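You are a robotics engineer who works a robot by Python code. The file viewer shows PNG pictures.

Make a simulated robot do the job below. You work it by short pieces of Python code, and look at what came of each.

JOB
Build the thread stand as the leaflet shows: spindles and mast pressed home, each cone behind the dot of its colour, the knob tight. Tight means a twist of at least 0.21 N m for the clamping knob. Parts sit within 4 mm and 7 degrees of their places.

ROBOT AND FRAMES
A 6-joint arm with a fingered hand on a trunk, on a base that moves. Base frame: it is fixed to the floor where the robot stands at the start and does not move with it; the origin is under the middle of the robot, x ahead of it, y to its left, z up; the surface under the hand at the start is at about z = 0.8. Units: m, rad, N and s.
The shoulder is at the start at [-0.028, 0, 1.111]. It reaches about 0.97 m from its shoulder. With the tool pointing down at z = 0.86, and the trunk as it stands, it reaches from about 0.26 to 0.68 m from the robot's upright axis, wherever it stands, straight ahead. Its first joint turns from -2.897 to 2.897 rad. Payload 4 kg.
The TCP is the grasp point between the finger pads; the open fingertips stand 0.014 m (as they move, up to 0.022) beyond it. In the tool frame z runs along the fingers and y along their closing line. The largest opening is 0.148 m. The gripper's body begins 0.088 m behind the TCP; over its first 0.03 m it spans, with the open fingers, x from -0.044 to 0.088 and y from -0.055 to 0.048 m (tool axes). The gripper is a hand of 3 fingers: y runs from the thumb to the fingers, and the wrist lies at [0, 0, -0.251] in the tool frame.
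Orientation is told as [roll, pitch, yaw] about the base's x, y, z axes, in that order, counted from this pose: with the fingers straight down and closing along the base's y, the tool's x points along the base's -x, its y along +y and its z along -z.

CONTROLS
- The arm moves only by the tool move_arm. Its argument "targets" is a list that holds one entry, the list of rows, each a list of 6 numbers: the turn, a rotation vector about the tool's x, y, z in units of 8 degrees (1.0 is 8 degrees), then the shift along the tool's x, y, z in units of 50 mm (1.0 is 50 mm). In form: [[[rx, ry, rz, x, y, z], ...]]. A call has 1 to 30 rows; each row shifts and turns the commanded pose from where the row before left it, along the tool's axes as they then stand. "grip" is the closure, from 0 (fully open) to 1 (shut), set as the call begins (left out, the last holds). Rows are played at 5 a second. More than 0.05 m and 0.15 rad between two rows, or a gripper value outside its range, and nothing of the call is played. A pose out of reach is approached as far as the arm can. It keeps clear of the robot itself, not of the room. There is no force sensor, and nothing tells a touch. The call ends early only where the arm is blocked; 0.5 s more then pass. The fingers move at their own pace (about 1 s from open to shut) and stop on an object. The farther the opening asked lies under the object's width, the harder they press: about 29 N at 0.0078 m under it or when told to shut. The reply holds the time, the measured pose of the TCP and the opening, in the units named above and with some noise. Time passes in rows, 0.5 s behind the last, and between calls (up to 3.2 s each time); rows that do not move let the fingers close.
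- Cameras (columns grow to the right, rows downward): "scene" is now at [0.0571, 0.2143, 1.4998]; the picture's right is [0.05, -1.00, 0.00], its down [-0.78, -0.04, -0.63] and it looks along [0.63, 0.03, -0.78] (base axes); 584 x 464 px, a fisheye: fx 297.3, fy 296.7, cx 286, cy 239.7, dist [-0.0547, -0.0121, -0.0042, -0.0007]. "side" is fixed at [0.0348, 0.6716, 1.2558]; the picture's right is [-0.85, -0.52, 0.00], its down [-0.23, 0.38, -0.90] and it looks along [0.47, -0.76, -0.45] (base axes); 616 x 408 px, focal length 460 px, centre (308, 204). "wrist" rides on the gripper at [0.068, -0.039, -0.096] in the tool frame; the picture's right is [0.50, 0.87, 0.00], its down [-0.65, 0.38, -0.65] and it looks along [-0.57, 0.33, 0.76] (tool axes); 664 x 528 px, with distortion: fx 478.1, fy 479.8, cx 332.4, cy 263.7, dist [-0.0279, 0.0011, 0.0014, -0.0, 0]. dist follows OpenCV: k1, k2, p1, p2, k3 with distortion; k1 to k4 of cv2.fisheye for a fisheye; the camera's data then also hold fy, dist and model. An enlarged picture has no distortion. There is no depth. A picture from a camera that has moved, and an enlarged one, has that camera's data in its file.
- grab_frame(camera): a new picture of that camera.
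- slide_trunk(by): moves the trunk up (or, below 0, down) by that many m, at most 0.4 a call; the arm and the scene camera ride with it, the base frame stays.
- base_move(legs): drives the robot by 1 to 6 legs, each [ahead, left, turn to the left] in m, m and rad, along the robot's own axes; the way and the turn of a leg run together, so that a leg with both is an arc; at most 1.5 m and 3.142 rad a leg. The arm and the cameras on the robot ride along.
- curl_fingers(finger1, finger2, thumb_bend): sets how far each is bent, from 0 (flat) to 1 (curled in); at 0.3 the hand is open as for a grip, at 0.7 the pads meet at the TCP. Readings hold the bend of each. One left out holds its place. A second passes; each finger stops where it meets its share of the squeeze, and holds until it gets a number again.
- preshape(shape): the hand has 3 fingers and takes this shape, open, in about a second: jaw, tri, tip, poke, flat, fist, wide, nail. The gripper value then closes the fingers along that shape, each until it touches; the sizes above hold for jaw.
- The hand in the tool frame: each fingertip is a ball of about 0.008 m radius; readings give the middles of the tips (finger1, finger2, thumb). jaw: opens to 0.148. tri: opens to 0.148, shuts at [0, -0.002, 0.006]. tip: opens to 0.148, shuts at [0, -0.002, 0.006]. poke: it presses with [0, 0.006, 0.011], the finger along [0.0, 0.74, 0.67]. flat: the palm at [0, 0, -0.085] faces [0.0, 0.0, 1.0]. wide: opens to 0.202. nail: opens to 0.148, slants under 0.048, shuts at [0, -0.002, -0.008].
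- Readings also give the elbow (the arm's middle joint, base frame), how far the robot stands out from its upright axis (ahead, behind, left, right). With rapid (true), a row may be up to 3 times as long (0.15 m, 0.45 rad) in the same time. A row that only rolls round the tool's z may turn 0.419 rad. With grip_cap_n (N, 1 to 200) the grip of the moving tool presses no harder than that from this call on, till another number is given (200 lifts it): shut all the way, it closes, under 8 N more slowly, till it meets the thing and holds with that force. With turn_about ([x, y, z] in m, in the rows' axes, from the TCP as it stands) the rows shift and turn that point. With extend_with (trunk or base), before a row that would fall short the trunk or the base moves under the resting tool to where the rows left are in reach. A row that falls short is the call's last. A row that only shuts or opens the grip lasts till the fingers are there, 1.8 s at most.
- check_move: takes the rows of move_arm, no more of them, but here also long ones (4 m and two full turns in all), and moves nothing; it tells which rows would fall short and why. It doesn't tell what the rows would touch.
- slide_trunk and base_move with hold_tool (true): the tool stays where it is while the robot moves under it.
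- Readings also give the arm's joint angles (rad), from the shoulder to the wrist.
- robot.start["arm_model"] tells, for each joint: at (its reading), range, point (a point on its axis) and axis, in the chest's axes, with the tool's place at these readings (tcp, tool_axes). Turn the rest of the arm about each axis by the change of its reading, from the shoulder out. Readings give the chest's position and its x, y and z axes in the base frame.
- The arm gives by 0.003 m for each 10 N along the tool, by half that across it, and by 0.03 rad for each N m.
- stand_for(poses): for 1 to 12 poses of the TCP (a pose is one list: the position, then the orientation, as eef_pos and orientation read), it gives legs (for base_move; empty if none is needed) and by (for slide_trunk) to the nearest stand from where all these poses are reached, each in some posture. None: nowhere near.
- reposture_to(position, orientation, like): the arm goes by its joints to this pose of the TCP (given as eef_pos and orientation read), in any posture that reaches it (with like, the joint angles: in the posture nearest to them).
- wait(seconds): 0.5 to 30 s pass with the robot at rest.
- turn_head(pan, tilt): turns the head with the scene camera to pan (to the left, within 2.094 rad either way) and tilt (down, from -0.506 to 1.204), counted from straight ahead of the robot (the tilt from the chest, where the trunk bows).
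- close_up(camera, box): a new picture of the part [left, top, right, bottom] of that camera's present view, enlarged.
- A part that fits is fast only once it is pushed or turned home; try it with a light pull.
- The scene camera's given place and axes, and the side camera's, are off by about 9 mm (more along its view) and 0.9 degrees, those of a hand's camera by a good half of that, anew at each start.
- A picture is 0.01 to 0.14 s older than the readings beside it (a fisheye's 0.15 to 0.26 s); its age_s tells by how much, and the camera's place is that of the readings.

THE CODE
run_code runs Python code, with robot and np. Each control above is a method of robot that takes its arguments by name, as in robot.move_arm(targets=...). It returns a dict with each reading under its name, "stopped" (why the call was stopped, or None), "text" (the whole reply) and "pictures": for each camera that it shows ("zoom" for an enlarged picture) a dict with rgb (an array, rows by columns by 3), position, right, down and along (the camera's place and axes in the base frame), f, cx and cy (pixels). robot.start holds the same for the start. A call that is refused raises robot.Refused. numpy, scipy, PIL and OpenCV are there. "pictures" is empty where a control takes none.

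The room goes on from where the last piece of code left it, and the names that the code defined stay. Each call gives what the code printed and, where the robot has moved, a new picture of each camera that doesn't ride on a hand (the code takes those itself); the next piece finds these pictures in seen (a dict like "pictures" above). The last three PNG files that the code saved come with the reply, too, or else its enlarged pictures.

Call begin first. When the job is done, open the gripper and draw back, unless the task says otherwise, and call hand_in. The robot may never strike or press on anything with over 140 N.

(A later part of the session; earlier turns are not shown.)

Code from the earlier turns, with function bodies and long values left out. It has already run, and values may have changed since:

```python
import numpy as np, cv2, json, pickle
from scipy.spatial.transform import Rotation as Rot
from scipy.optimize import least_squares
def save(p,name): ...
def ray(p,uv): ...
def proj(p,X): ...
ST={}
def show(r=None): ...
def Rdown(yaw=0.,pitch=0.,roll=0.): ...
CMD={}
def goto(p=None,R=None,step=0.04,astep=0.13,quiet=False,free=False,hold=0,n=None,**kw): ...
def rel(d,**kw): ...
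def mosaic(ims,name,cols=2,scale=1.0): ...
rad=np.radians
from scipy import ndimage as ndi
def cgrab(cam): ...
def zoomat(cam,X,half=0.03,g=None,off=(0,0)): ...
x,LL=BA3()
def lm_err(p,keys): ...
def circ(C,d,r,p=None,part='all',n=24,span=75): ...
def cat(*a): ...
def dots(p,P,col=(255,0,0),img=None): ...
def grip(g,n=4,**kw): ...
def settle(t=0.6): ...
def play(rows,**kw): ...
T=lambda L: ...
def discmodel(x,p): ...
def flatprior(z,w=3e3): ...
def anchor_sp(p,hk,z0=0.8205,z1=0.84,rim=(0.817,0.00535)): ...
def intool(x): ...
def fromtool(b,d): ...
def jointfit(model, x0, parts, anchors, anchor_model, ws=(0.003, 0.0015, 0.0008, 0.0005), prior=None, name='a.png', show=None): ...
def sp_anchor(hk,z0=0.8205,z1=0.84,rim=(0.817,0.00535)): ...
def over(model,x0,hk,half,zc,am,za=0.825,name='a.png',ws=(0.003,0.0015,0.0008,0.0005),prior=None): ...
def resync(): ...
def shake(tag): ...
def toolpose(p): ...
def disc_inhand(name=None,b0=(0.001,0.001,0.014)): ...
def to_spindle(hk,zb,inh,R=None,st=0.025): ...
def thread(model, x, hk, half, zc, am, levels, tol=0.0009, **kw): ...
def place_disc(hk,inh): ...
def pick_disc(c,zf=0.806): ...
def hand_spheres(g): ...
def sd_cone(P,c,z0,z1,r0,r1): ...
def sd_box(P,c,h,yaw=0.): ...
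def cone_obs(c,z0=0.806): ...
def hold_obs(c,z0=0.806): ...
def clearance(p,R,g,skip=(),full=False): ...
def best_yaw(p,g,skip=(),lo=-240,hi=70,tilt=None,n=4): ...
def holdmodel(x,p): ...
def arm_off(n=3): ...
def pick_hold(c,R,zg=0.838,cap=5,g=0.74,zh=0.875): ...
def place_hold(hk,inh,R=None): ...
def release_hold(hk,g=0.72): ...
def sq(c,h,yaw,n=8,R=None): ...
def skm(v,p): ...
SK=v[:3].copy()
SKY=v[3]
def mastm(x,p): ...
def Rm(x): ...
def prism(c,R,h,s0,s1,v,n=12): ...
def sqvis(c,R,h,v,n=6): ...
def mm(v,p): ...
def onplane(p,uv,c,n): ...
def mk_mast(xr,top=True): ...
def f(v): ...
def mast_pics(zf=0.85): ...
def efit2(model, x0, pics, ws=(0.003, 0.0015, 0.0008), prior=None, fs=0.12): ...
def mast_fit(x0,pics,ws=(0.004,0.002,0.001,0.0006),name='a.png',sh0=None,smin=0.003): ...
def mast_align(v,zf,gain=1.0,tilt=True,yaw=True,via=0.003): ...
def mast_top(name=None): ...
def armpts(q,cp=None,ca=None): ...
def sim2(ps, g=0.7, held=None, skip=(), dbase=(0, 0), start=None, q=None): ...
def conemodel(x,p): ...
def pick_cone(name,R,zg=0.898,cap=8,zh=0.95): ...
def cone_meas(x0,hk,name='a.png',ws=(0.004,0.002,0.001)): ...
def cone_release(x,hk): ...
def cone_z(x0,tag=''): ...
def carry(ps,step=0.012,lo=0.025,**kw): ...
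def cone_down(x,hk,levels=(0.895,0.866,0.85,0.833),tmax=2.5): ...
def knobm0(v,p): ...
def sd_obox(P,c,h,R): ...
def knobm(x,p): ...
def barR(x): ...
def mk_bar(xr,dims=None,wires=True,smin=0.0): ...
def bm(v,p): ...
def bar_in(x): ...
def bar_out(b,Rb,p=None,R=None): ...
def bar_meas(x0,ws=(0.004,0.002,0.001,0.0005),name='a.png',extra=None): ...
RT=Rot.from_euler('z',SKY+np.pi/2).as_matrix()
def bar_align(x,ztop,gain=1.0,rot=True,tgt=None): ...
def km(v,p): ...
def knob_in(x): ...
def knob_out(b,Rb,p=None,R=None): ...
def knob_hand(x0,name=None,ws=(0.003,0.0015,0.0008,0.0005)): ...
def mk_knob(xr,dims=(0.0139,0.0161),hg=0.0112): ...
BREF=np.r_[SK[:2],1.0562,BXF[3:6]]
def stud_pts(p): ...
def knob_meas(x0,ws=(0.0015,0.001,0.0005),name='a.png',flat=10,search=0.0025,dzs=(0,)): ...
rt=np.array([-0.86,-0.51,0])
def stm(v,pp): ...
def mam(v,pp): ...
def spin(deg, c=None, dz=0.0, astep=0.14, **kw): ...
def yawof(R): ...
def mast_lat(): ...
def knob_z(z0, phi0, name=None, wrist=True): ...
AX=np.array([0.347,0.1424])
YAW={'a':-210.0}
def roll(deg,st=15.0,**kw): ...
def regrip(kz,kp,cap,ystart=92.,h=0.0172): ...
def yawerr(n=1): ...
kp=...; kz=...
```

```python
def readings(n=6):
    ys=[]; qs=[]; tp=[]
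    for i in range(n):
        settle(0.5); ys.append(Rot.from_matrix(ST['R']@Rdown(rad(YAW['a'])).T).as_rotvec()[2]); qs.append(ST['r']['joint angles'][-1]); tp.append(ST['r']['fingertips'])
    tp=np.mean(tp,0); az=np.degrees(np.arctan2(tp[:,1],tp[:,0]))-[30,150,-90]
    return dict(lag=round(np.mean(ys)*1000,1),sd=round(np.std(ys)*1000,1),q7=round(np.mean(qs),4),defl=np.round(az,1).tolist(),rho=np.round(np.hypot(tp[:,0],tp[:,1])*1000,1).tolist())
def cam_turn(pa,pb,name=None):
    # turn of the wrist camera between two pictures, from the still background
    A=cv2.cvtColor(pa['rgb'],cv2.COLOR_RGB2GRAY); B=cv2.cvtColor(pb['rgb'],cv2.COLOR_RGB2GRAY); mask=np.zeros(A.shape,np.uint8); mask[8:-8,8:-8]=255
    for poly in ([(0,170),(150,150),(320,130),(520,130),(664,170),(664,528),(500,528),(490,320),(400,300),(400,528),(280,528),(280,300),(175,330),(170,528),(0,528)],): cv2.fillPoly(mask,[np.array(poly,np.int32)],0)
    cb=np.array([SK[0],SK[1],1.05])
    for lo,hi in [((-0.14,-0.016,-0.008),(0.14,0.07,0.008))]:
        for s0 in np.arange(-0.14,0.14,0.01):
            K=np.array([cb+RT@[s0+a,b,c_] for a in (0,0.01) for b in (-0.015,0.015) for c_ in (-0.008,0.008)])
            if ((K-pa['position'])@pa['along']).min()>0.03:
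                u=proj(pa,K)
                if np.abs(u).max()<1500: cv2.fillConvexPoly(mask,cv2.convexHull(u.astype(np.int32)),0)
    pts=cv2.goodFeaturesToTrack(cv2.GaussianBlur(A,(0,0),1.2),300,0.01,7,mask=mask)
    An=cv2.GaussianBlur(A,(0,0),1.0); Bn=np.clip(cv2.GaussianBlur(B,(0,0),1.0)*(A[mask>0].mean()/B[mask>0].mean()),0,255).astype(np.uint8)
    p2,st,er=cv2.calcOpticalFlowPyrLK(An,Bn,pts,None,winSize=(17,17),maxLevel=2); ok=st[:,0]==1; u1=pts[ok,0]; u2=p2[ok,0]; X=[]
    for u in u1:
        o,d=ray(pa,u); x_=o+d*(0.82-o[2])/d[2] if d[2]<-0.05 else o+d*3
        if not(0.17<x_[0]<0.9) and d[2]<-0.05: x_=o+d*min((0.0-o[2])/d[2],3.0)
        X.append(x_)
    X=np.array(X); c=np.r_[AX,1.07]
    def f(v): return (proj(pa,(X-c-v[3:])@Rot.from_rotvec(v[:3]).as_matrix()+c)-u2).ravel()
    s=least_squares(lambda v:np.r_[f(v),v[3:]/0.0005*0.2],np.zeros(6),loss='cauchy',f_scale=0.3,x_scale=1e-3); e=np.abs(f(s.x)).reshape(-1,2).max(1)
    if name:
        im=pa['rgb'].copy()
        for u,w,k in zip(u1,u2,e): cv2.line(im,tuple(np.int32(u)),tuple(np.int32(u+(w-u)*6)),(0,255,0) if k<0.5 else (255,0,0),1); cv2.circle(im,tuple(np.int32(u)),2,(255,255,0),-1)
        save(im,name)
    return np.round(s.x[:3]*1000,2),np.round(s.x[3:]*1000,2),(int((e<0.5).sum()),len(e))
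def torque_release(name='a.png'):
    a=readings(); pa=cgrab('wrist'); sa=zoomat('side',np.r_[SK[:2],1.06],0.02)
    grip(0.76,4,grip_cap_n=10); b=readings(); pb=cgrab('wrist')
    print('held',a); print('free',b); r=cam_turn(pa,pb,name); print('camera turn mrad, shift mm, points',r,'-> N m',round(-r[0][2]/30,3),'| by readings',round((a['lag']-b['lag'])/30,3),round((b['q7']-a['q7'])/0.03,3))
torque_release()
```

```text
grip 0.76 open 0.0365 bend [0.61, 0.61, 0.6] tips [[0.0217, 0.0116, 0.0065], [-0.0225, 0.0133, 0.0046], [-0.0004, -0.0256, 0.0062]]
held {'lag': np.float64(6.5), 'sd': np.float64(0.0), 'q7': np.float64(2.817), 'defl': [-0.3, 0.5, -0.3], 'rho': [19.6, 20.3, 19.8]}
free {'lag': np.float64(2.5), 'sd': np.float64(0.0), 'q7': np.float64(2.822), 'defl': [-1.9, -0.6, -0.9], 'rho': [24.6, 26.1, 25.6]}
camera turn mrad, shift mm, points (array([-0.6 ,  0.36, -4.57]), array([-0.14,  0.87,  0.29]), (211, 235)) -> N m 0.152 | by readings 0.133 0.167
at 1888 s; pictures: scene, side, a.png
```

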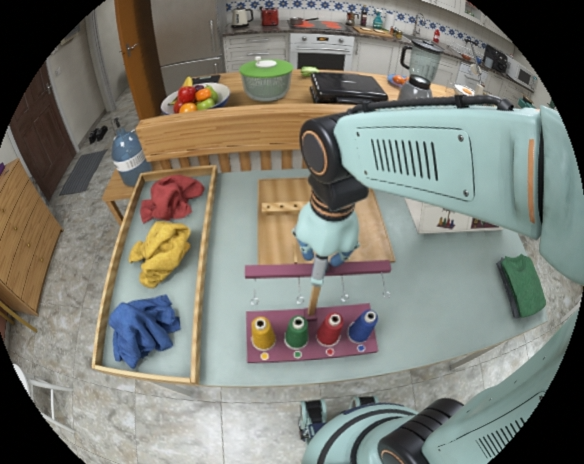

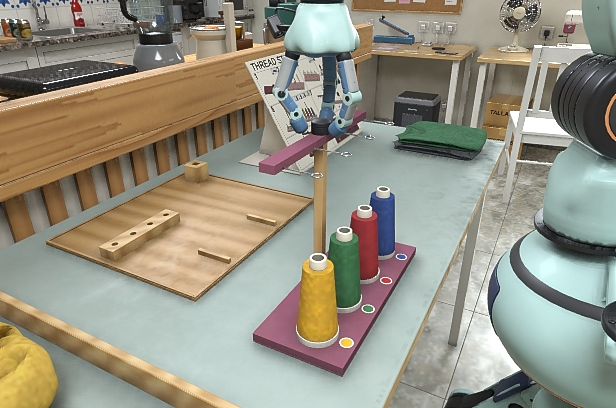

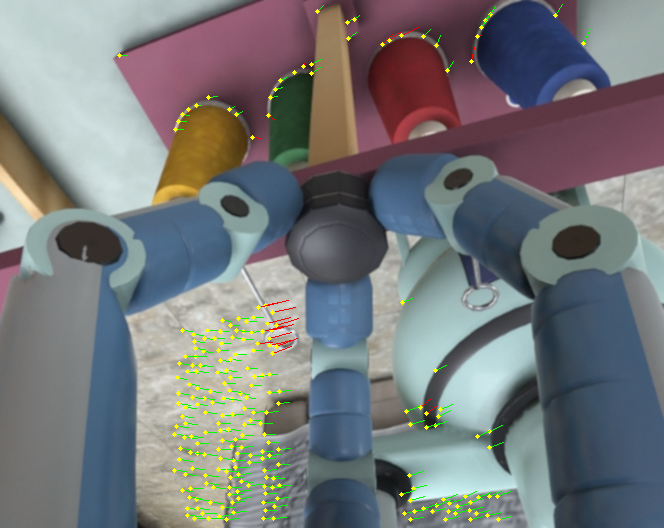

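```python
def torque_release(name='a.png'):
    settle(0.5); la=yawerr(); qa=ST['r']['joint angles'][-1]; ta=ST['r']['fingertips']; pa=cgrab('wrist'); sa=zoomat('side',np.r_[SK[:2],1.06],0.02)
    grip(0.76,4,grip_cap_n=10); settle(0.5); lb=yawerr(); qb=ST['r']['joint angles'][-1]; pb=cgrab('wrist')
    r=cam_turn(pa,pb); print('tips held',ta); print('camera turn mrad, shift mm, points',r,'-> N m',round(-r[0][2]/30,3),'| by readings',round((la-lb)/0.03,3),round((qb-qa)/0.03,3))
    mosaic([pa,sa],name); return -r[0][2]/30
kz,kp=knob_z(kz,kp,None)
regrip(kz,kp,11,ystart=-205.,h=0.0165)
kz,kp=knob_z(kz,kp,None)
roll(-20,4.0)
tq=torque_release(); kz,kp2=knob_z(kz,kp-rad(8),'b.png'); print('knob turned deg',np.degrees(kp2-kp)); kp=kp2
print(lm_err(cgrab('side'),['d0','d1','d2','d3'])); p=mast_lat()
```

```text
knob z 1.05651 gap mm 0.71 phi -1336.9 [(35, 36, 0.89)] [(70, 70, 1.0)] | cmd z 1.0744 meas [0.3466 0.1422 1.0734] [[0.0217, 0.0116, 0.0065], [-0.0225, 0.0133, 0.0046], [-0.0004, -0.0256, 0.0062]]
grip 0.76 open 0.0365 bend [0.61, 0.61, 0.6] tips [[0.0217, 0.0116, 0.0065], [-0.0225, 0.0133, 0.0046], [-0.0004, -0.0256, 0.0062]]
grip 1.0 open 0.0241 bend [0.64, 0.64, 0.64] tips [[0.0169, 0.0103, 0.005], [-0.0176, 0.0102, 0.0046], [-0.0001, -0.0191, 0.0061]]
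  yaw -211.9 q7 2.601
knob z 1.05653 gap mm 0.73 phi -1336.7 [(35, 36, 0.89)] [(69, 70, 1.0)] | cmd z 1.073 meas [0.347  0.1421 1.0723] [[0.0169, 0.0103, 0.005], [-0.0176, 0.0102, 0.0046], [-0.0001, -0.0191, 0.0061]]
grip 0.76 open 0.0352 bend [0.61, 0.61, 0.61] tips [[0.0227, 0.0123, 0.0066], [-0.0211, 0.0131, 0.0064], [-0.0002, -0.0255, 0.0061]]
tips held [[0.0163, 0.0081, 0.0051], [-0.0159, 0.0101, 0.0051], [-0.0005, -0.0177, 0.0061]]
camera turn mrad, shift mm, points (array([ 0.45,  0.89, -5.56]), array([-0.4 ,  0.44,  0.99]), (158, 181)) -> N m 0.185 | by readings 0.167 0.1
knob z 1.05648 gap mm 0.68 phi -1344.3 [(35, 36, 0.89)] [(70, 70, 1.0)] | cmd z 1.073 meas [0.3455 0.1418 1.0724] [[0.0227, 0.0123, 0.0066], [-0.0211, 0.0131, 0.0064], [-0.0002, -0.0255, 0.0061]]
knob turned deg -7.634695635924223
[('d0', [0.7, -0.4]), ('d1', [0.8, -0.7]), ('d2', [1.1, -0.7]), ('d3', [1.0, -0.8])]
mast right mm [0.14] [(36, 36, 0.94)]
at 1898 s; pictures: scene, side, a.png, b.png
```

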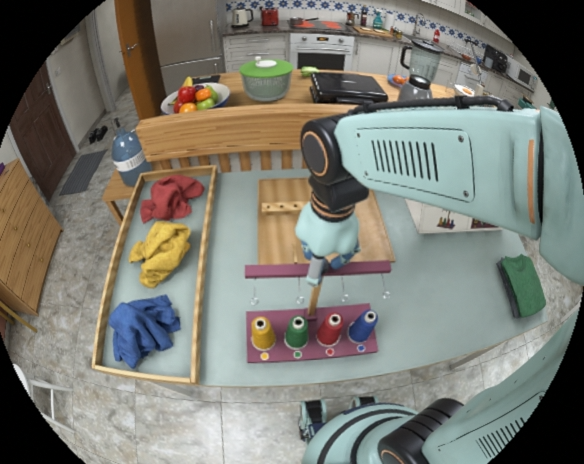

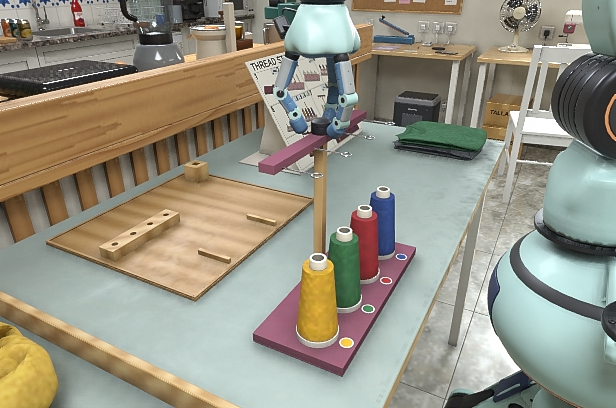

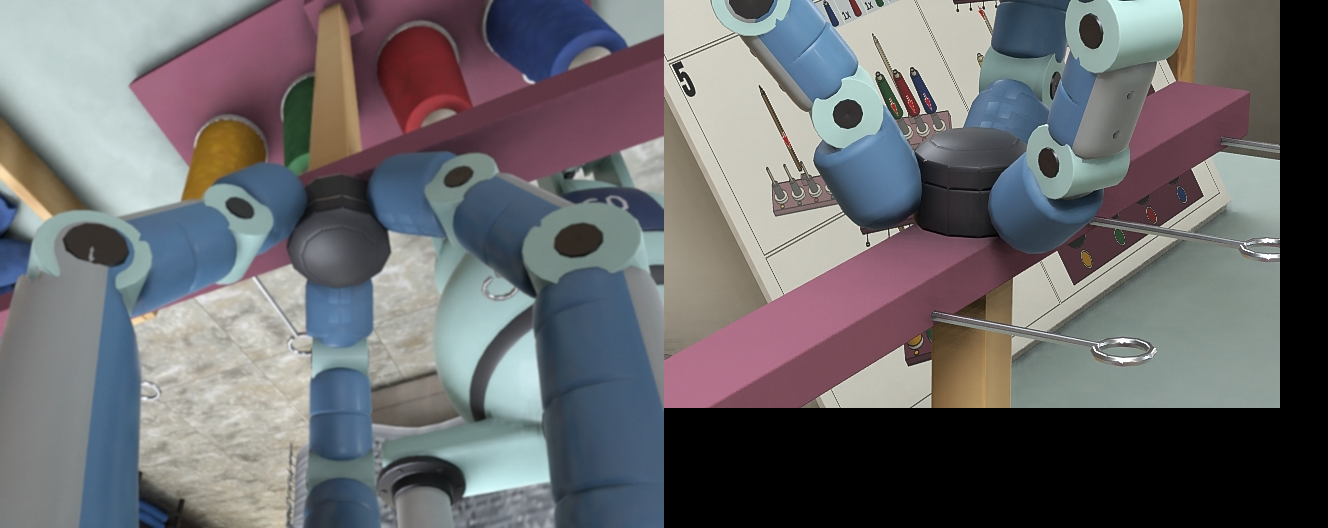

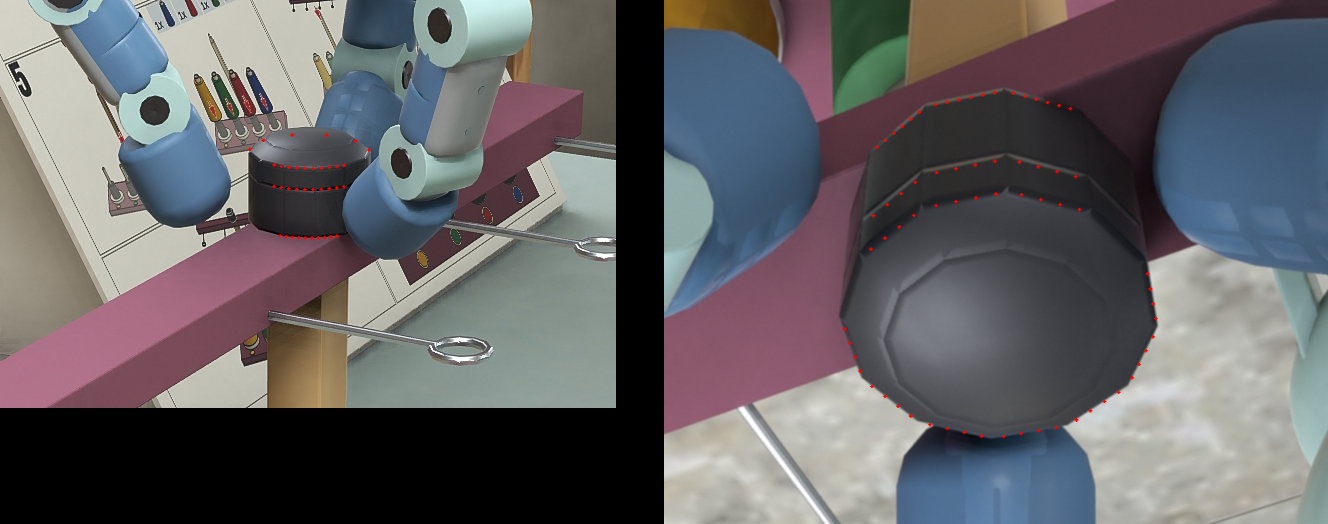

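```python
regrip(kz,kp,15,ystart=-180.,h=0.016)
kz,kp=knob_z(kz,kp,None); kp0=kp
for j in range(3):
    roll(-12,4.0); settle(0.5); kz,kp=knob_z(kz,kp-rad(5),None); print('   hand',round(YAW['a'],1),'knob turned',round(np.degrees(kp-kp0),1),'lag',round(yawerr()*1000,1))
tq=torque_release(); kz,kp2=knob_z(kz,kp,'b.png'); print('knob turned deg',np.degrees(kp2-kp0)); kp=kp2
print(lm_err(cgrab('side'),['d0','d1','d2','d3'])); p=mast_lat()
```

```text
grip 0.76 open 0.0352 bend [0.61, 0.61, 0.61] tips [[0.0227, 0.0123, 0.0066], [-0.0211, 0.0131, 0.0064], [-0.0002, -0.0255, 0.0061]]
grip 1.0 open 0.0221 bend [0.64, 0.64, 0.64] tips [[0.0177, 0.009, 0.0056], [-0.0156, 0.0089, 0.0061], [-0.0003, -0.0178, 0.0057]]
  yaw -189.3 q7 2.203
knob z 1.05657 gap mm 0.77 phi -1344.5 [(32, 36, 0.91)] [(70, 70, 0.89)] | cmd z 1.0725 meas [0.3468 0.1429 1.0715] [[0.0177, 0.009, 0.0056], [-0.0156, 0.0089, 0.0061], [-0.0003, -0.0178, 0.0057]]
knob z 1.05666 gap mm 0.86 phi -1346.2 [(34, 36, 0.91)] [(69, 70, 0.97)] | cmd z 1.0725 meas [0.3466 0.1428 1.0716] [[0.0198, 0.0072, 0.006], [-0.015, 0.0101, 0.0051], [-0.0003, -0.0178, 0.0057]]
   hand -201.3 knob turned -1.8 lag 13.6
knob z 1.05655 gap mm 0.75 phi -1358.2 [(33, 36, 0.97)] [(67, 70, 0.97)] | cmd z 1.0725 meas [0.3459 0.1422 1.0719] [[0.0204, 0.0057, 0.0054], [-0.0173, 0.0065, 0.0061], [-0.0003, -0.0178, 0.0057]]
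   hand -213.3 knob turned -13.7 lag 19.0
knob z 1.05544 gap mm -0.36 phi -1358.0 [(27, 36, 0.85)] [(52, 56, 0.98)] | cmd z 1.0725 meas [0.3495 0.147  1.0721] [[0.0205, 0.0042, 0.0058], [-0.0139, -0.0026, 0.0034], [0.0003, -0.0126, 0.0041]]
   hand -225.3 knob turned -13.6 lag 9.5
grip 0.76 open 0.0375 bend [0.59, 0.6, 0.6] tips [[0.0236, 0.0152, 0.0064], [-0.0237, 0.0128, 0.006], [0.0001, -0.0259, 0.0053]]
tips held [[0.0205, 0.0042, 0.0058], [-0.0139, -0.0026, 0.0034], [0.0003, -0.0126, 0.0041]]
camera turn mrad, shift mm, points (array([-5.7 ,  8.35, -3.28]), array([-4.25, -5.46,  1.02]), (115, 228)) -> N m 0.109 | by readings 0.067 0.0
knob z 1.05653 gap mm 0.73 phi -1356.6 [(35, 36, 0.89)] [(70, 70, 1.0)] | cmd z 1.0725 meas [0.3447 0.1406 1.0718] [[0.0225, 0.0142, 0.0056], [-0.0237, 0.0128, 0.006], [0.0001, -0.0259, 0.0053]]
knob turned deg -12.10033625812269
[('d0', [0.6, -0.4]), ('d1', [0.8, -0.6]), ('d2', [1.1, -0.8]), ('d3', [1.0, -0.8])]
mast right mm [-0.03] [(36, 36, 1.0)]
at 1911 s; pictures: scene, side, a.png, b.png
```

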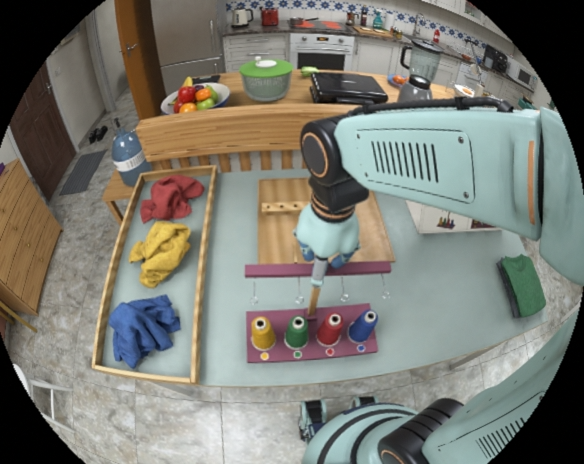

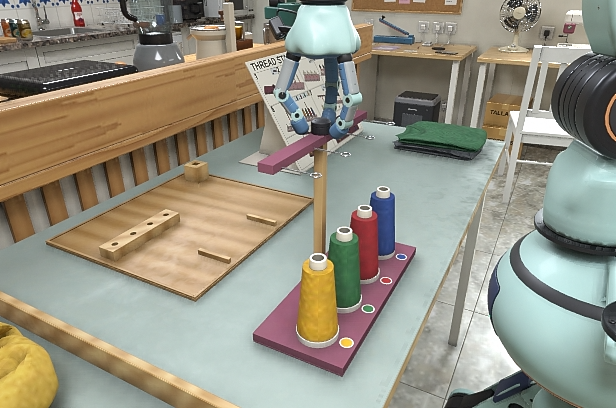

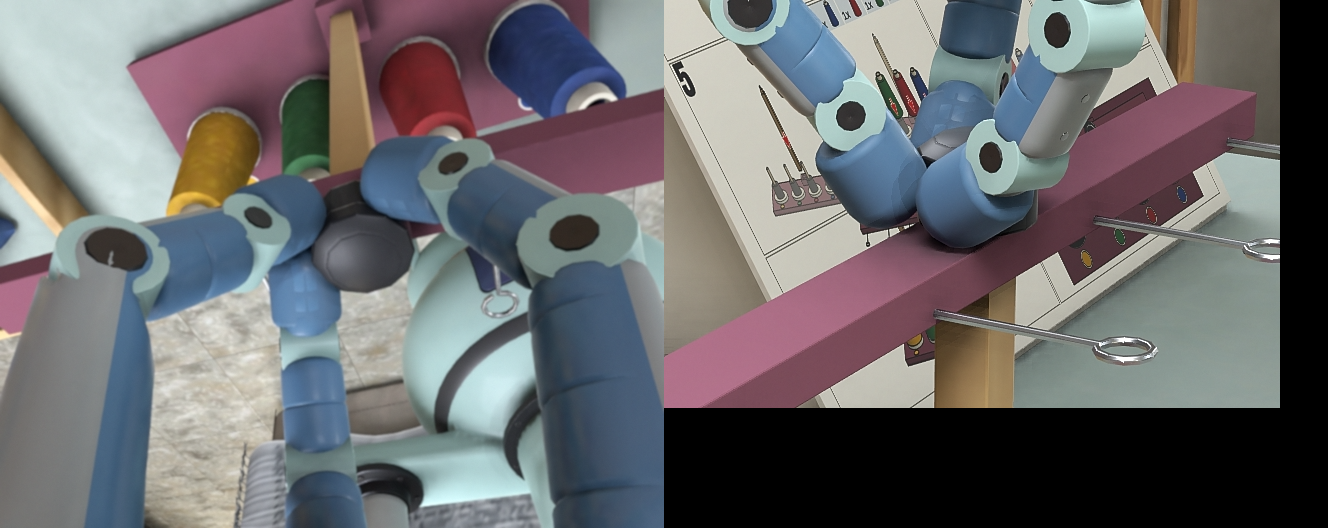

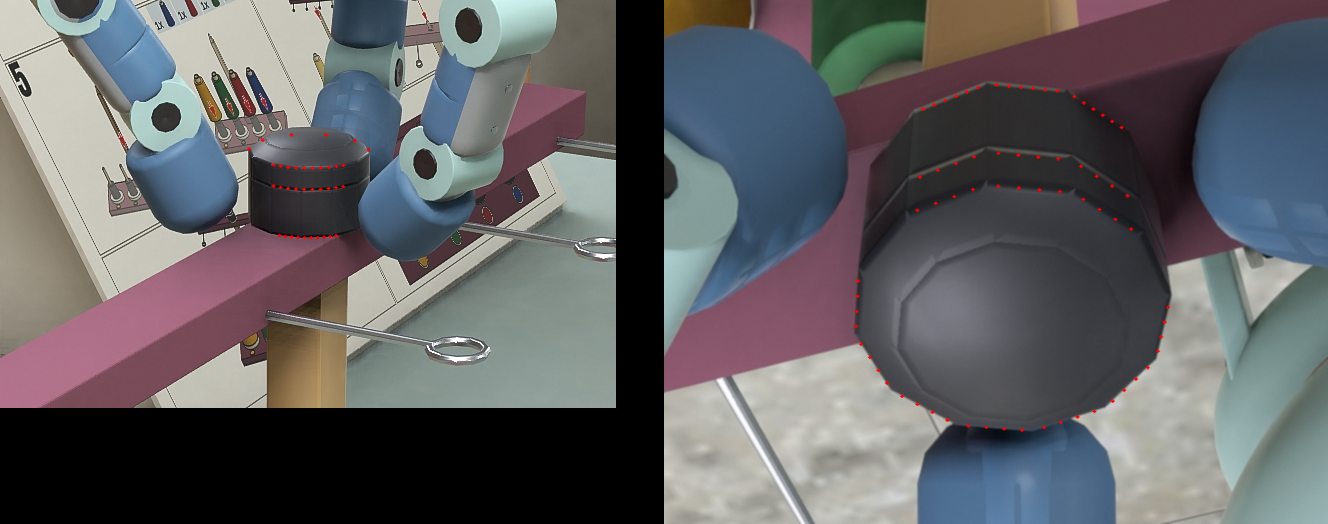

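```python
regrip(kz,kp,14,ystart=-200.,h=0.016)
kz,kp=knob_z(kz,kp,None); kp0=kp; l0=yawerr()
roll(-15,3.0); settle(0.5); print('lag before/after',round(l0*1000,1),round(yawerr()*1000,1))
tq=torque_release(); kz,kp=knob_z(kz,kp,'b.png'); print('knob turned deg',np.degrees(kp-kp0))
print(lm_err(cgrab('side'),['d0','d1','d2','d3'])); p=mast_lat()
```

```text
grip 0.76 open 0.0365 bend [0.6, 0.6, 0.6] tips [[0.0241, 0.0131, 0.0057], [-0.0237, 0.0128, 0.006], [0.0001, -0.0259, 0.0053]]
grip 1.0 open 0.0241 bend [0.64, 0.65, 0.63] tips [[0.0172, 0.0099, 0.005], [-0.0158, 0.0091, 0.006], [0.0008, -0.0194, 0.005]]
  yaw -201.6 q7 2.421
knob z 1.05653 gap mm 0.73 phi -1357.4 [(35, 36, 0.89)] [(70, 70, 1.0)] | cmd z 1.0725 meas [0.3467 0.1419 1.0702] [[0.0172, 0.0099, 0.005], [-0.0158, 0.0091, 0.006], [0.0008, -0.0194, 0.005]]
lag before/after 3.7 9.5
grip 0.76 open 0.0348 bend [0.61, 0.61, 0.6] tips [[0.0223, 0.0112, 0.0047], [-0.0211, 0.0131, 0.006], [-0.0007, -0.0255, 0.0056]]
tips held [[0.0164, 0.0095, 0.0056], [-0.014, 0.0104, 0.0057], [0.0008, -0.0194, 0.005]]
camera turn mrad, shift mm, points (array([-1.44,  0.34, -6.9 ]), array([0.2 , 0.02, 0.25]), (231, 255)) -> N m 0.23 | by readings 0.2 0.3
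knob z 1.05653 gap mm 0.73 phi -1360.8 [(35, 36, 0.91)] [(70, 70, 1.0)] | cmd z 1.0725 meas [0.3452 0.1417 1.0717] [[0.0218, 0.0125, 0.0054], [-0.0211, 0.0131, 0.006], [-0.0007, -0.0255, 0.0056]]
knob turned deg -3.4369429101635673
[('d0', [0.7, -0.4]), ('d1', [0.8, -0.6]), ('d2', [1.1, -0.8]), ('d3', [0.8, -0.7])]
mast right mm [0.17] [(36, 36, 1.0)]
at 1922 s; pictures: scene, side, a.png, b.png
```

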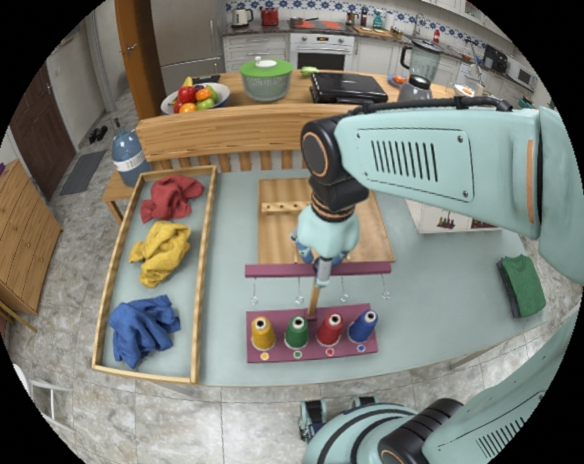

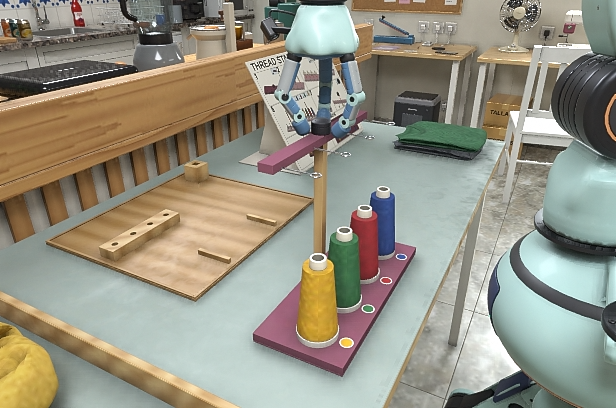

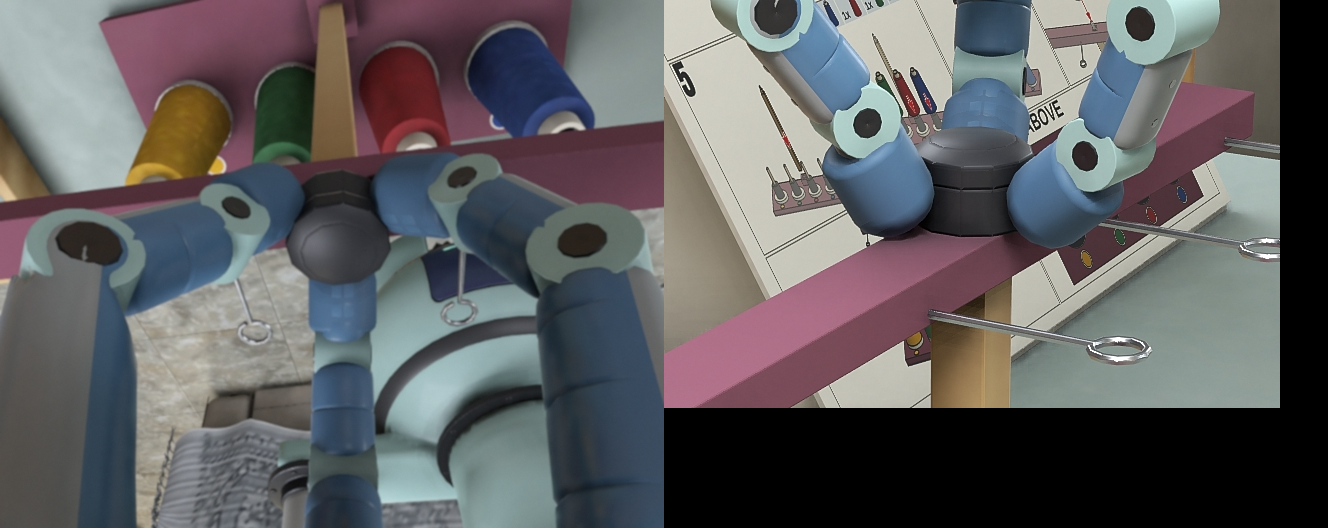

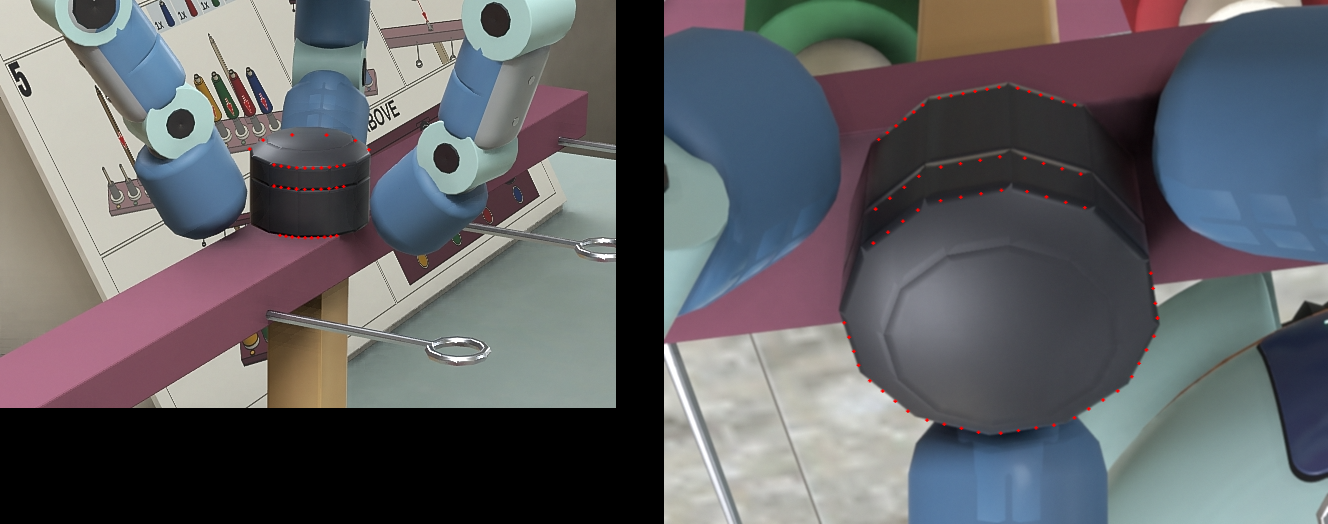

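```python
def defl():
    tp=np.array(ST['r']['fingertips']); return np.degrees(np.arctan2(tp[:,1],tp[:,0]))-[30,150,-90]
def tighten(cap,steps,ystart=-195.,h=0.0175):
    global kz,kp
    regrip(kz,kp,cap,ystart=ystart,h=h); kz,kp=knob_z(kz,kp,None); kp0=kp; l0=yawerr()
    for s in steps:
        roll(-s,3.0); print('   hand',round(YAW['a'],1),'lag',round((yawerr()-l0)*1000,1),'defl',np.round(defl(),1),np.round((ST['p'][:2]-AX)*1000,1))
        if np.abs(defl()).max()>11 or np.linalg.norm(ST['p'][:2]-AX)>0.003: break
    tq=torque_release(); kz,kp=knob_z(kz,kp-rad(6),'b.png'); print('knob turned deg',round(np.degrees(kp-kp0),1))
    print(lm_err(cgrab('side'),['d0','d1','d2','d3'])); mast_lat(); return tq
tq=tighten(16,[12,4,4,4])
```

```text
grip 0.76 open 0.0348 bend [0.61, 0.61, 0.6] tips [[0.0218, 0.0125, 0.0054], [-0.0211, 0.0131, 0.006], [-0.0007, -0.0255, 0.0056]]
grip 1.0 open 0.0239 bend [0.64, 0.65, 0.63] tips [[0.0167, 0.0099, 0.006], [-0.0157, 0.0086, 0.0058], [0.0002, -0.0195, 0.0065]]
  yaw -205.8 q7 2.492
knob z 1.05649 gap mm 0.69 phi -1360.4 [(35, 36, 0.89)] [(70, 70, 1.0)] | cmd z 1.074 meas [0.3458 0.1413 1.0734] [[0.0167, 0.0099, 0.006], [-0.0157, 0.0086, 0.0058], [0.0002, -0.0195, 0.0065]]
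   hand -217.8 lag -1.6 defl [-7.1 -7.2 -2.4] [-1.  -1.8]
   hand -221.8 lag 6.3 defl [-7.1 -7.2 -2.4] [-0.9 -1.7]
   hand -225.8 lag 9.1 defl [-2.2 -2.3 -2.4] [-1.7 -0.4]
   hand -229.8 lag 7.9 defl [-2.2 -2.3 -2.4] [-1.3 -0.8]
grip 0.76 open 0.0367 bend [0.6, 0.6, 0.6] tips [[0.0227, 0.0125, 0.0056], [-0.0228, 0.0131, 0.0067], [-0.0005, -0.0258, 0.006]]
tips held [[0.0156, 0.0084, 0.0052], [-0.015, 0.0087, 0.0057], [-0.0008, -0.019, 0.0051]]
camera turn mrad, shift mm, points (array([ -0.14,  -0.68, -11.05]), array([0.44, 0.14, 1.03]), (188, 221)) -> N m 0.368 | by readings 0.366 0.4
knob z 1.05645 gap mm 0.65 phi -1371.6 [(35, 36, 0.91)] [(70, 70, 1.0)] | cmd z 1.074 meas [0.347  0.1412 1.0741] [[0.0227, 0.0125, 0.0056], [-0.0228, 0.0131, 0.0067], [-0.0005, -0.0258, 0.006]]
knob turned deg -11.3
[('d0', [0.6, -0.5]), ('d1', [0.8, -0.5]), ('d2', [1.1, -0.8])]
mast right mm [0.14] [(36, 36, 1.0)]
at 1935 s; pictures: scene, side, a.png, b.png
```

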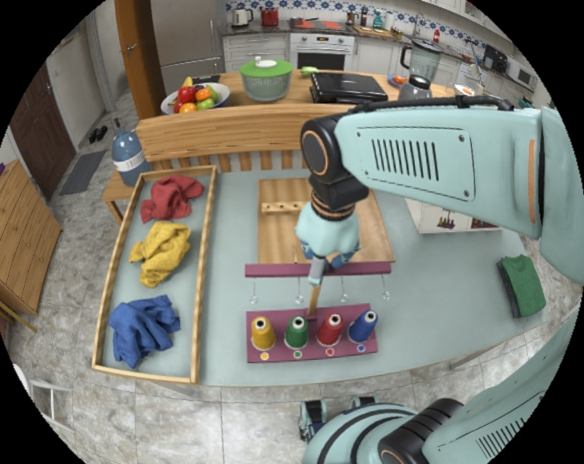

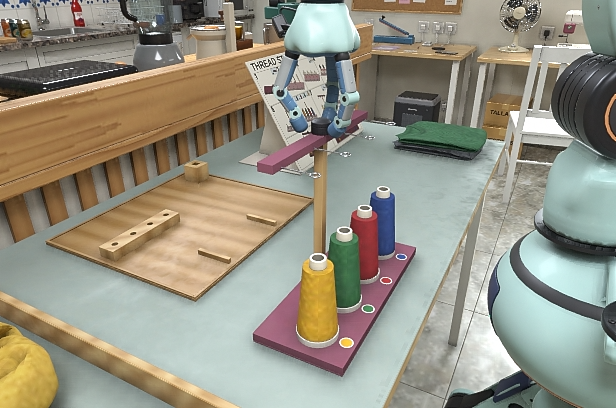

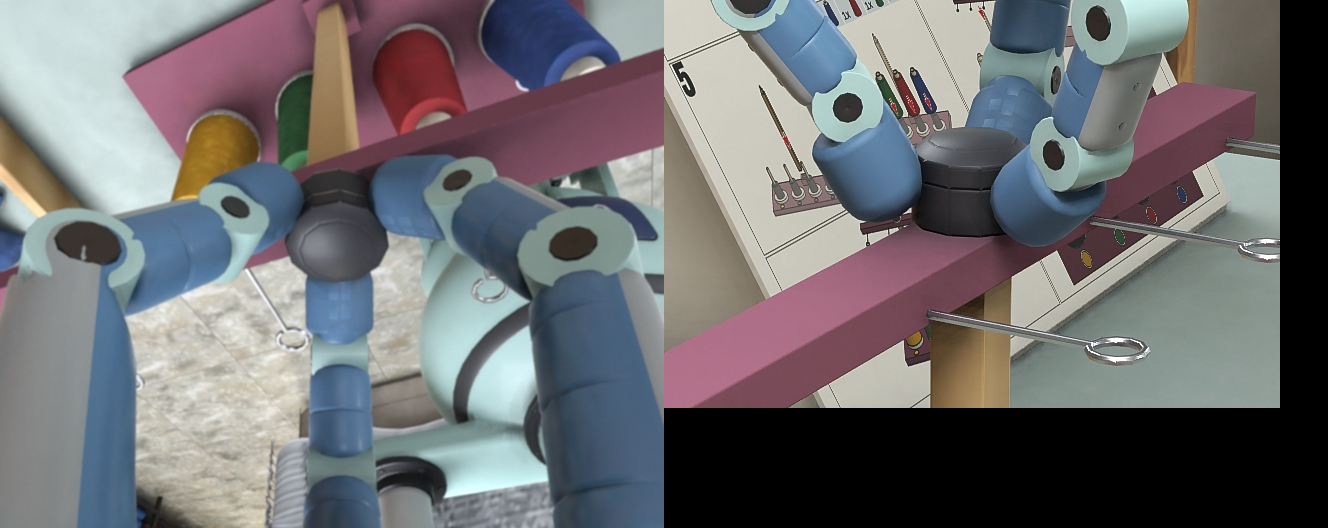

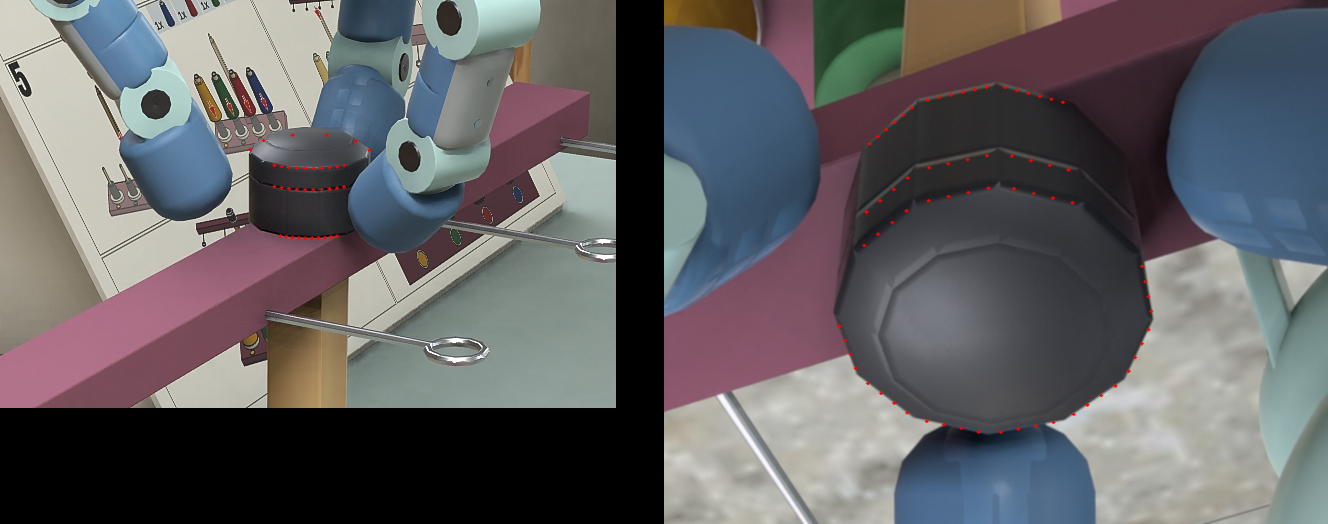

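```python
grip(0.65,3,grip_cap_n=10); rel([0,0,0.06],step=0.015,quiet=True)
roll(120,22.); settle(); 
xb,_=bar_meas(np.r_[BREF[:3],rad(91.5),0,0],ws=(0.004,0.002,0.001,0.0005),name='b.png'); print('bar yaw vs plate deg',np.degrees(xb[3]-SKY)-90)
goto([0.46,0.10,1.17],quiet=True); goto([0.50,-0.12,1.17],Rdown(rad(-30)),quiet=True); settle()
gs=cgrab('side'); gc=cgrab('scene')
mosaic([zoomat('side',[0.32,0.14,0.94],0.17,gs),zoomat('scene',[0.32,0.14,0.94],0.2,gc),zoomat('side',np.r_[SK[:2],1.055],0.02,gs),zoomat('scene',np.r_[SK[:2],1.055],0.02,gc)],'a.png')
```

```text
grip 0.65 open 0.0521 bend [0.56, 0.56, 0.56] tips [[0.0298, 0.0169, 0.0061], [-0.0291, 0.017, 0.006], [-0.0006, -0.0346, 0.0068]]
bar [0.349  0.1438 1.0544] ypr [91.28  0.06 -0.33] sh [-2.9 -0.3  1. ] in tool mm [-0.2 -1.5 76.6] [  0.   -0.2 -20.7] [(69, 124, 0.88), (19, 124, 0.79), (119, 168, 0.92), (101, 168, 0.94)] [[0.0298, 0.0169, 0.0061], [-0.0291, 0.017, 0.006], [-0.0006, -0.0346, 0.0068]]
bar yaw vs plate deg -2.433132538460711
at 1944 s; pictures: scene, side, b.png, a.png
```

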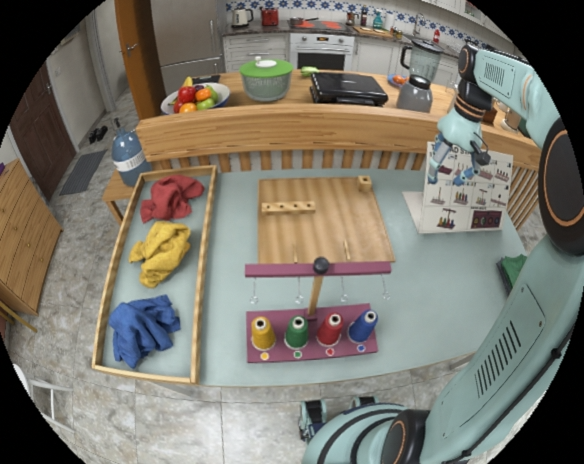

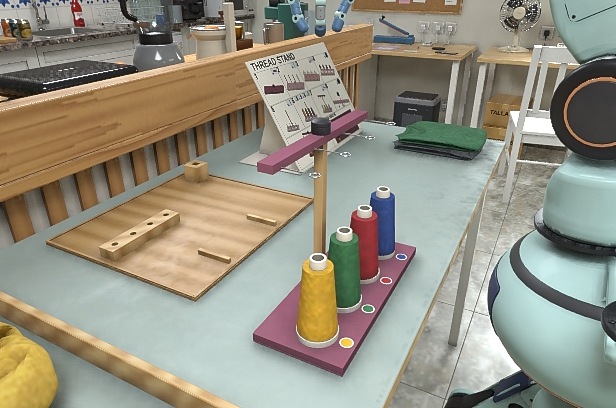

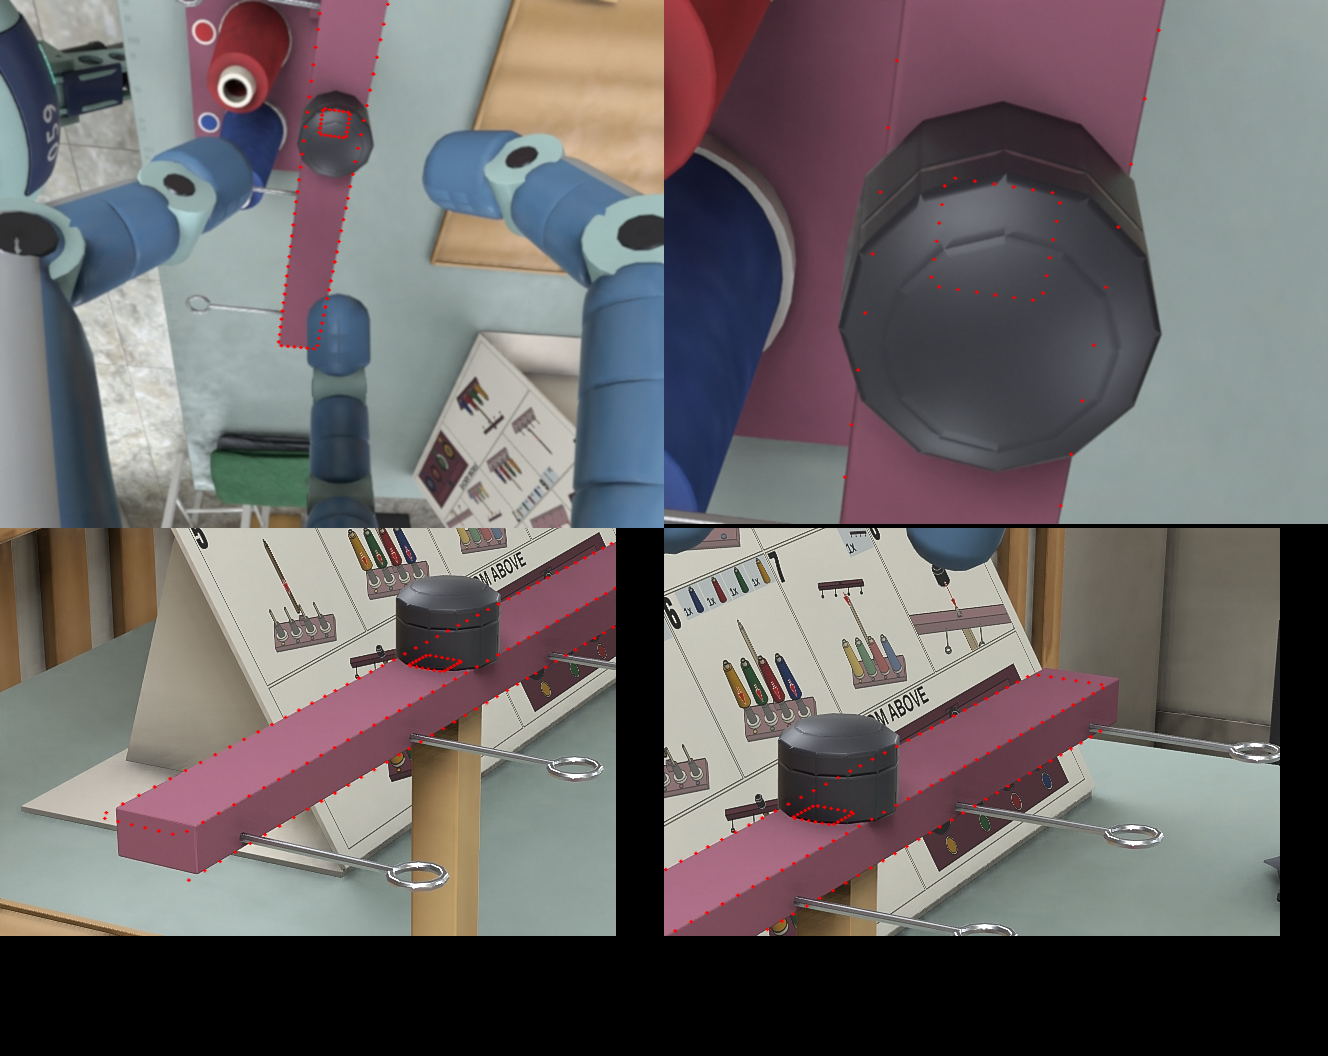

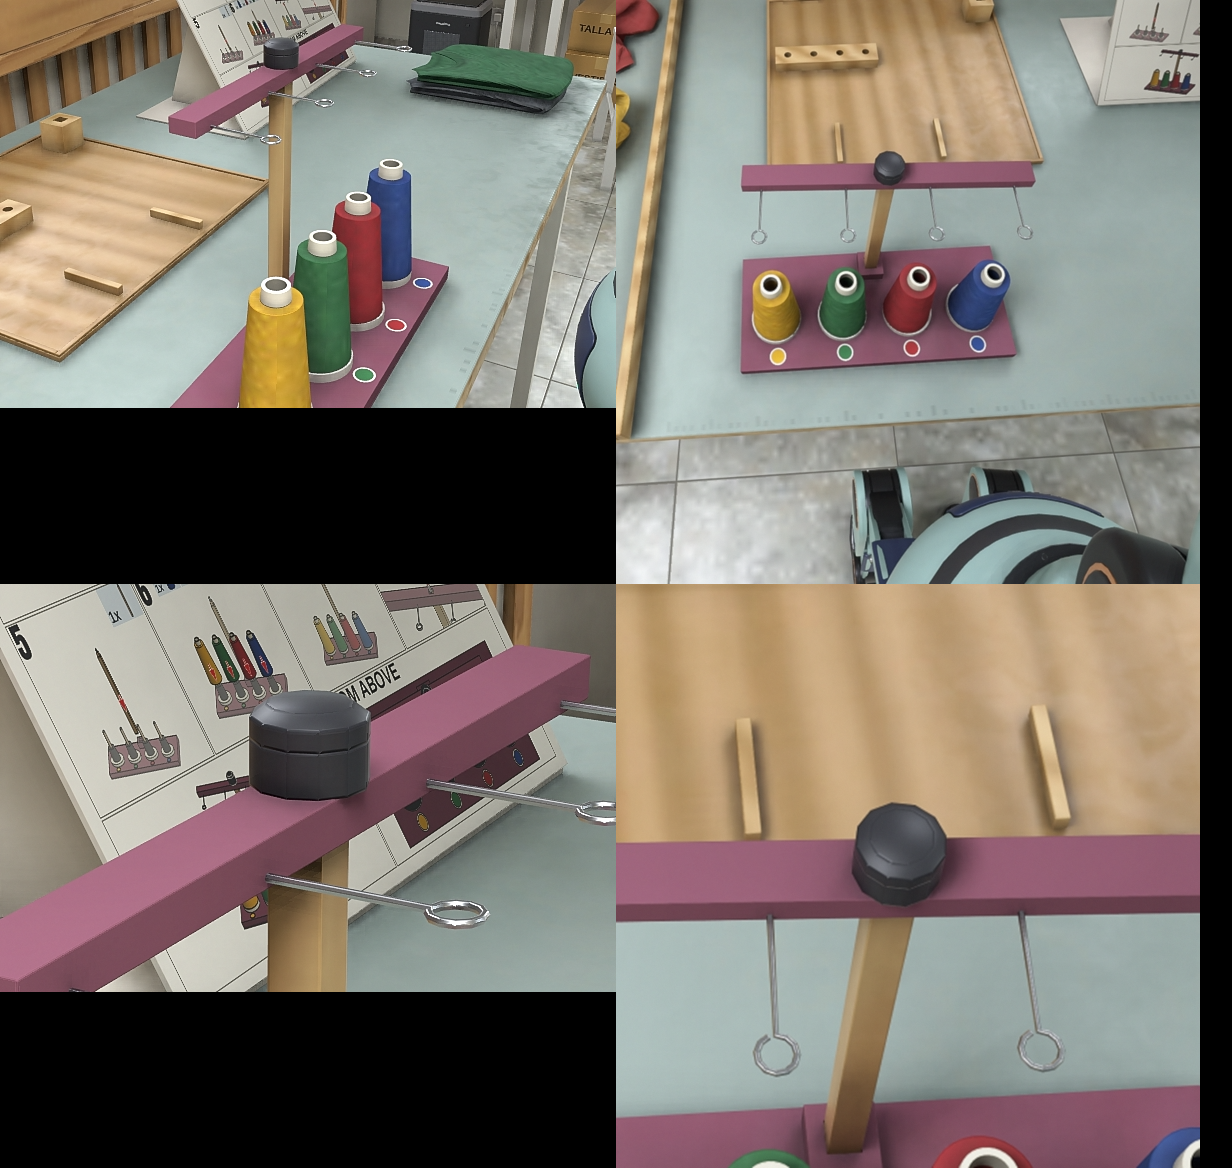

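```python
goto([0.42,-0.20,1.22],quiet=True); grip(0.0,6,grip_cap_n=20); settle(3.0); show()
gs=cgrab('side'); gc=cgrab('scene'); out=[]
for hk,nm in zip(('h0','h1','h2','h3'),('yellow','green','red','blue')):
    C=LL[hk]; pics=[zoomat('side',np.r_[C[:2],0.88],0.08,gs),zoomat('scene',np.r_[C[:2],0.88],0.08,gc)]
    def cm(v,p):
        P,T=conemodel(v,p); return (P+v[5:8] if p is pics[1] else P),T
    v,info=efit2(cm,np.r_[C[:2],0.825,0,0,0,0,0],pics,ws=(0.003,0.0015,0.001),prior=lambda v:v[5:]/0.001*0.3,fs=0.2)
    print(nm,'off mm',np.round((v[:2]-C[:2])*1000,1),'z',round(v[2],4),'tilt',np.round(np.degrees(v[3:5]),1),info); out.append(dots(pics[1],cm(v,pics[1])[0]))
mast_lat(); knob_z(kz,kp,None,wrist=False); print(lm_err(gs,['d0','d1','d2','d3']))
mosaic(out,'b.png',cols=4,scale=0.55)
mosaic([robot.start['pictures']['side'],gs],'a.png')
```

```text
grip 0.0 open 0.1476 bend [0.3, 0.3, 0.3] tips [[0.0709, 0.0412, 0.0063], [-0.0711, 0.0408, 0.0061], [0.0, -0.0823, 0.0064]]
t 1950.1 pos [0.4212, -0.1981, 1.2188] rpy [-0.003, 0.0, -0.52] open 0.1476 bend [0.3, 0.3, 0.3] stop None
yellow off mm [1.  0.2] z 0.8251 tilt [-0.2  0.2] [(74, 74, 1.0), (74, 74, 1.0)]
green off mm [ 0.  -0.4] z 0.825 tilt [-0.2  0.2] [(61, 74, 0.97), (74, 74, 0.99)]
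red off mm [0.5 1.1] z 0.8251 tilt [-0.2  0.2] [(57, 74, 0.95), (74, 74, 1.0)]
blue off mm [-0.7  0.2] z 0.8247 tilt [-0.2  0.2] [(56, 74, 0.93), (74, 74, 0.99)]
mast right mm [0.14] [(36, 36, 1.0)]
knob z 1.05646 gap mm 0.66 phi -1371.6 [(35, 36, 0.89)] None | cmd z 1.22 meas [ 0.4212 -0.1981  1.2188] [[0.0709, 0.0412, 0.0063], [-0.0711, 0.0408, 0.0061], [0.0, -0.0823, 0.0064]]
[('d0', [0.6, -0.4]), ('d1', [0.7, -0.6]), ('d2', [1.1, -0.8]), ('d3', [0.9, -0.8])]
at 1950 s; pictures: scene, side, b.png, a.png
```

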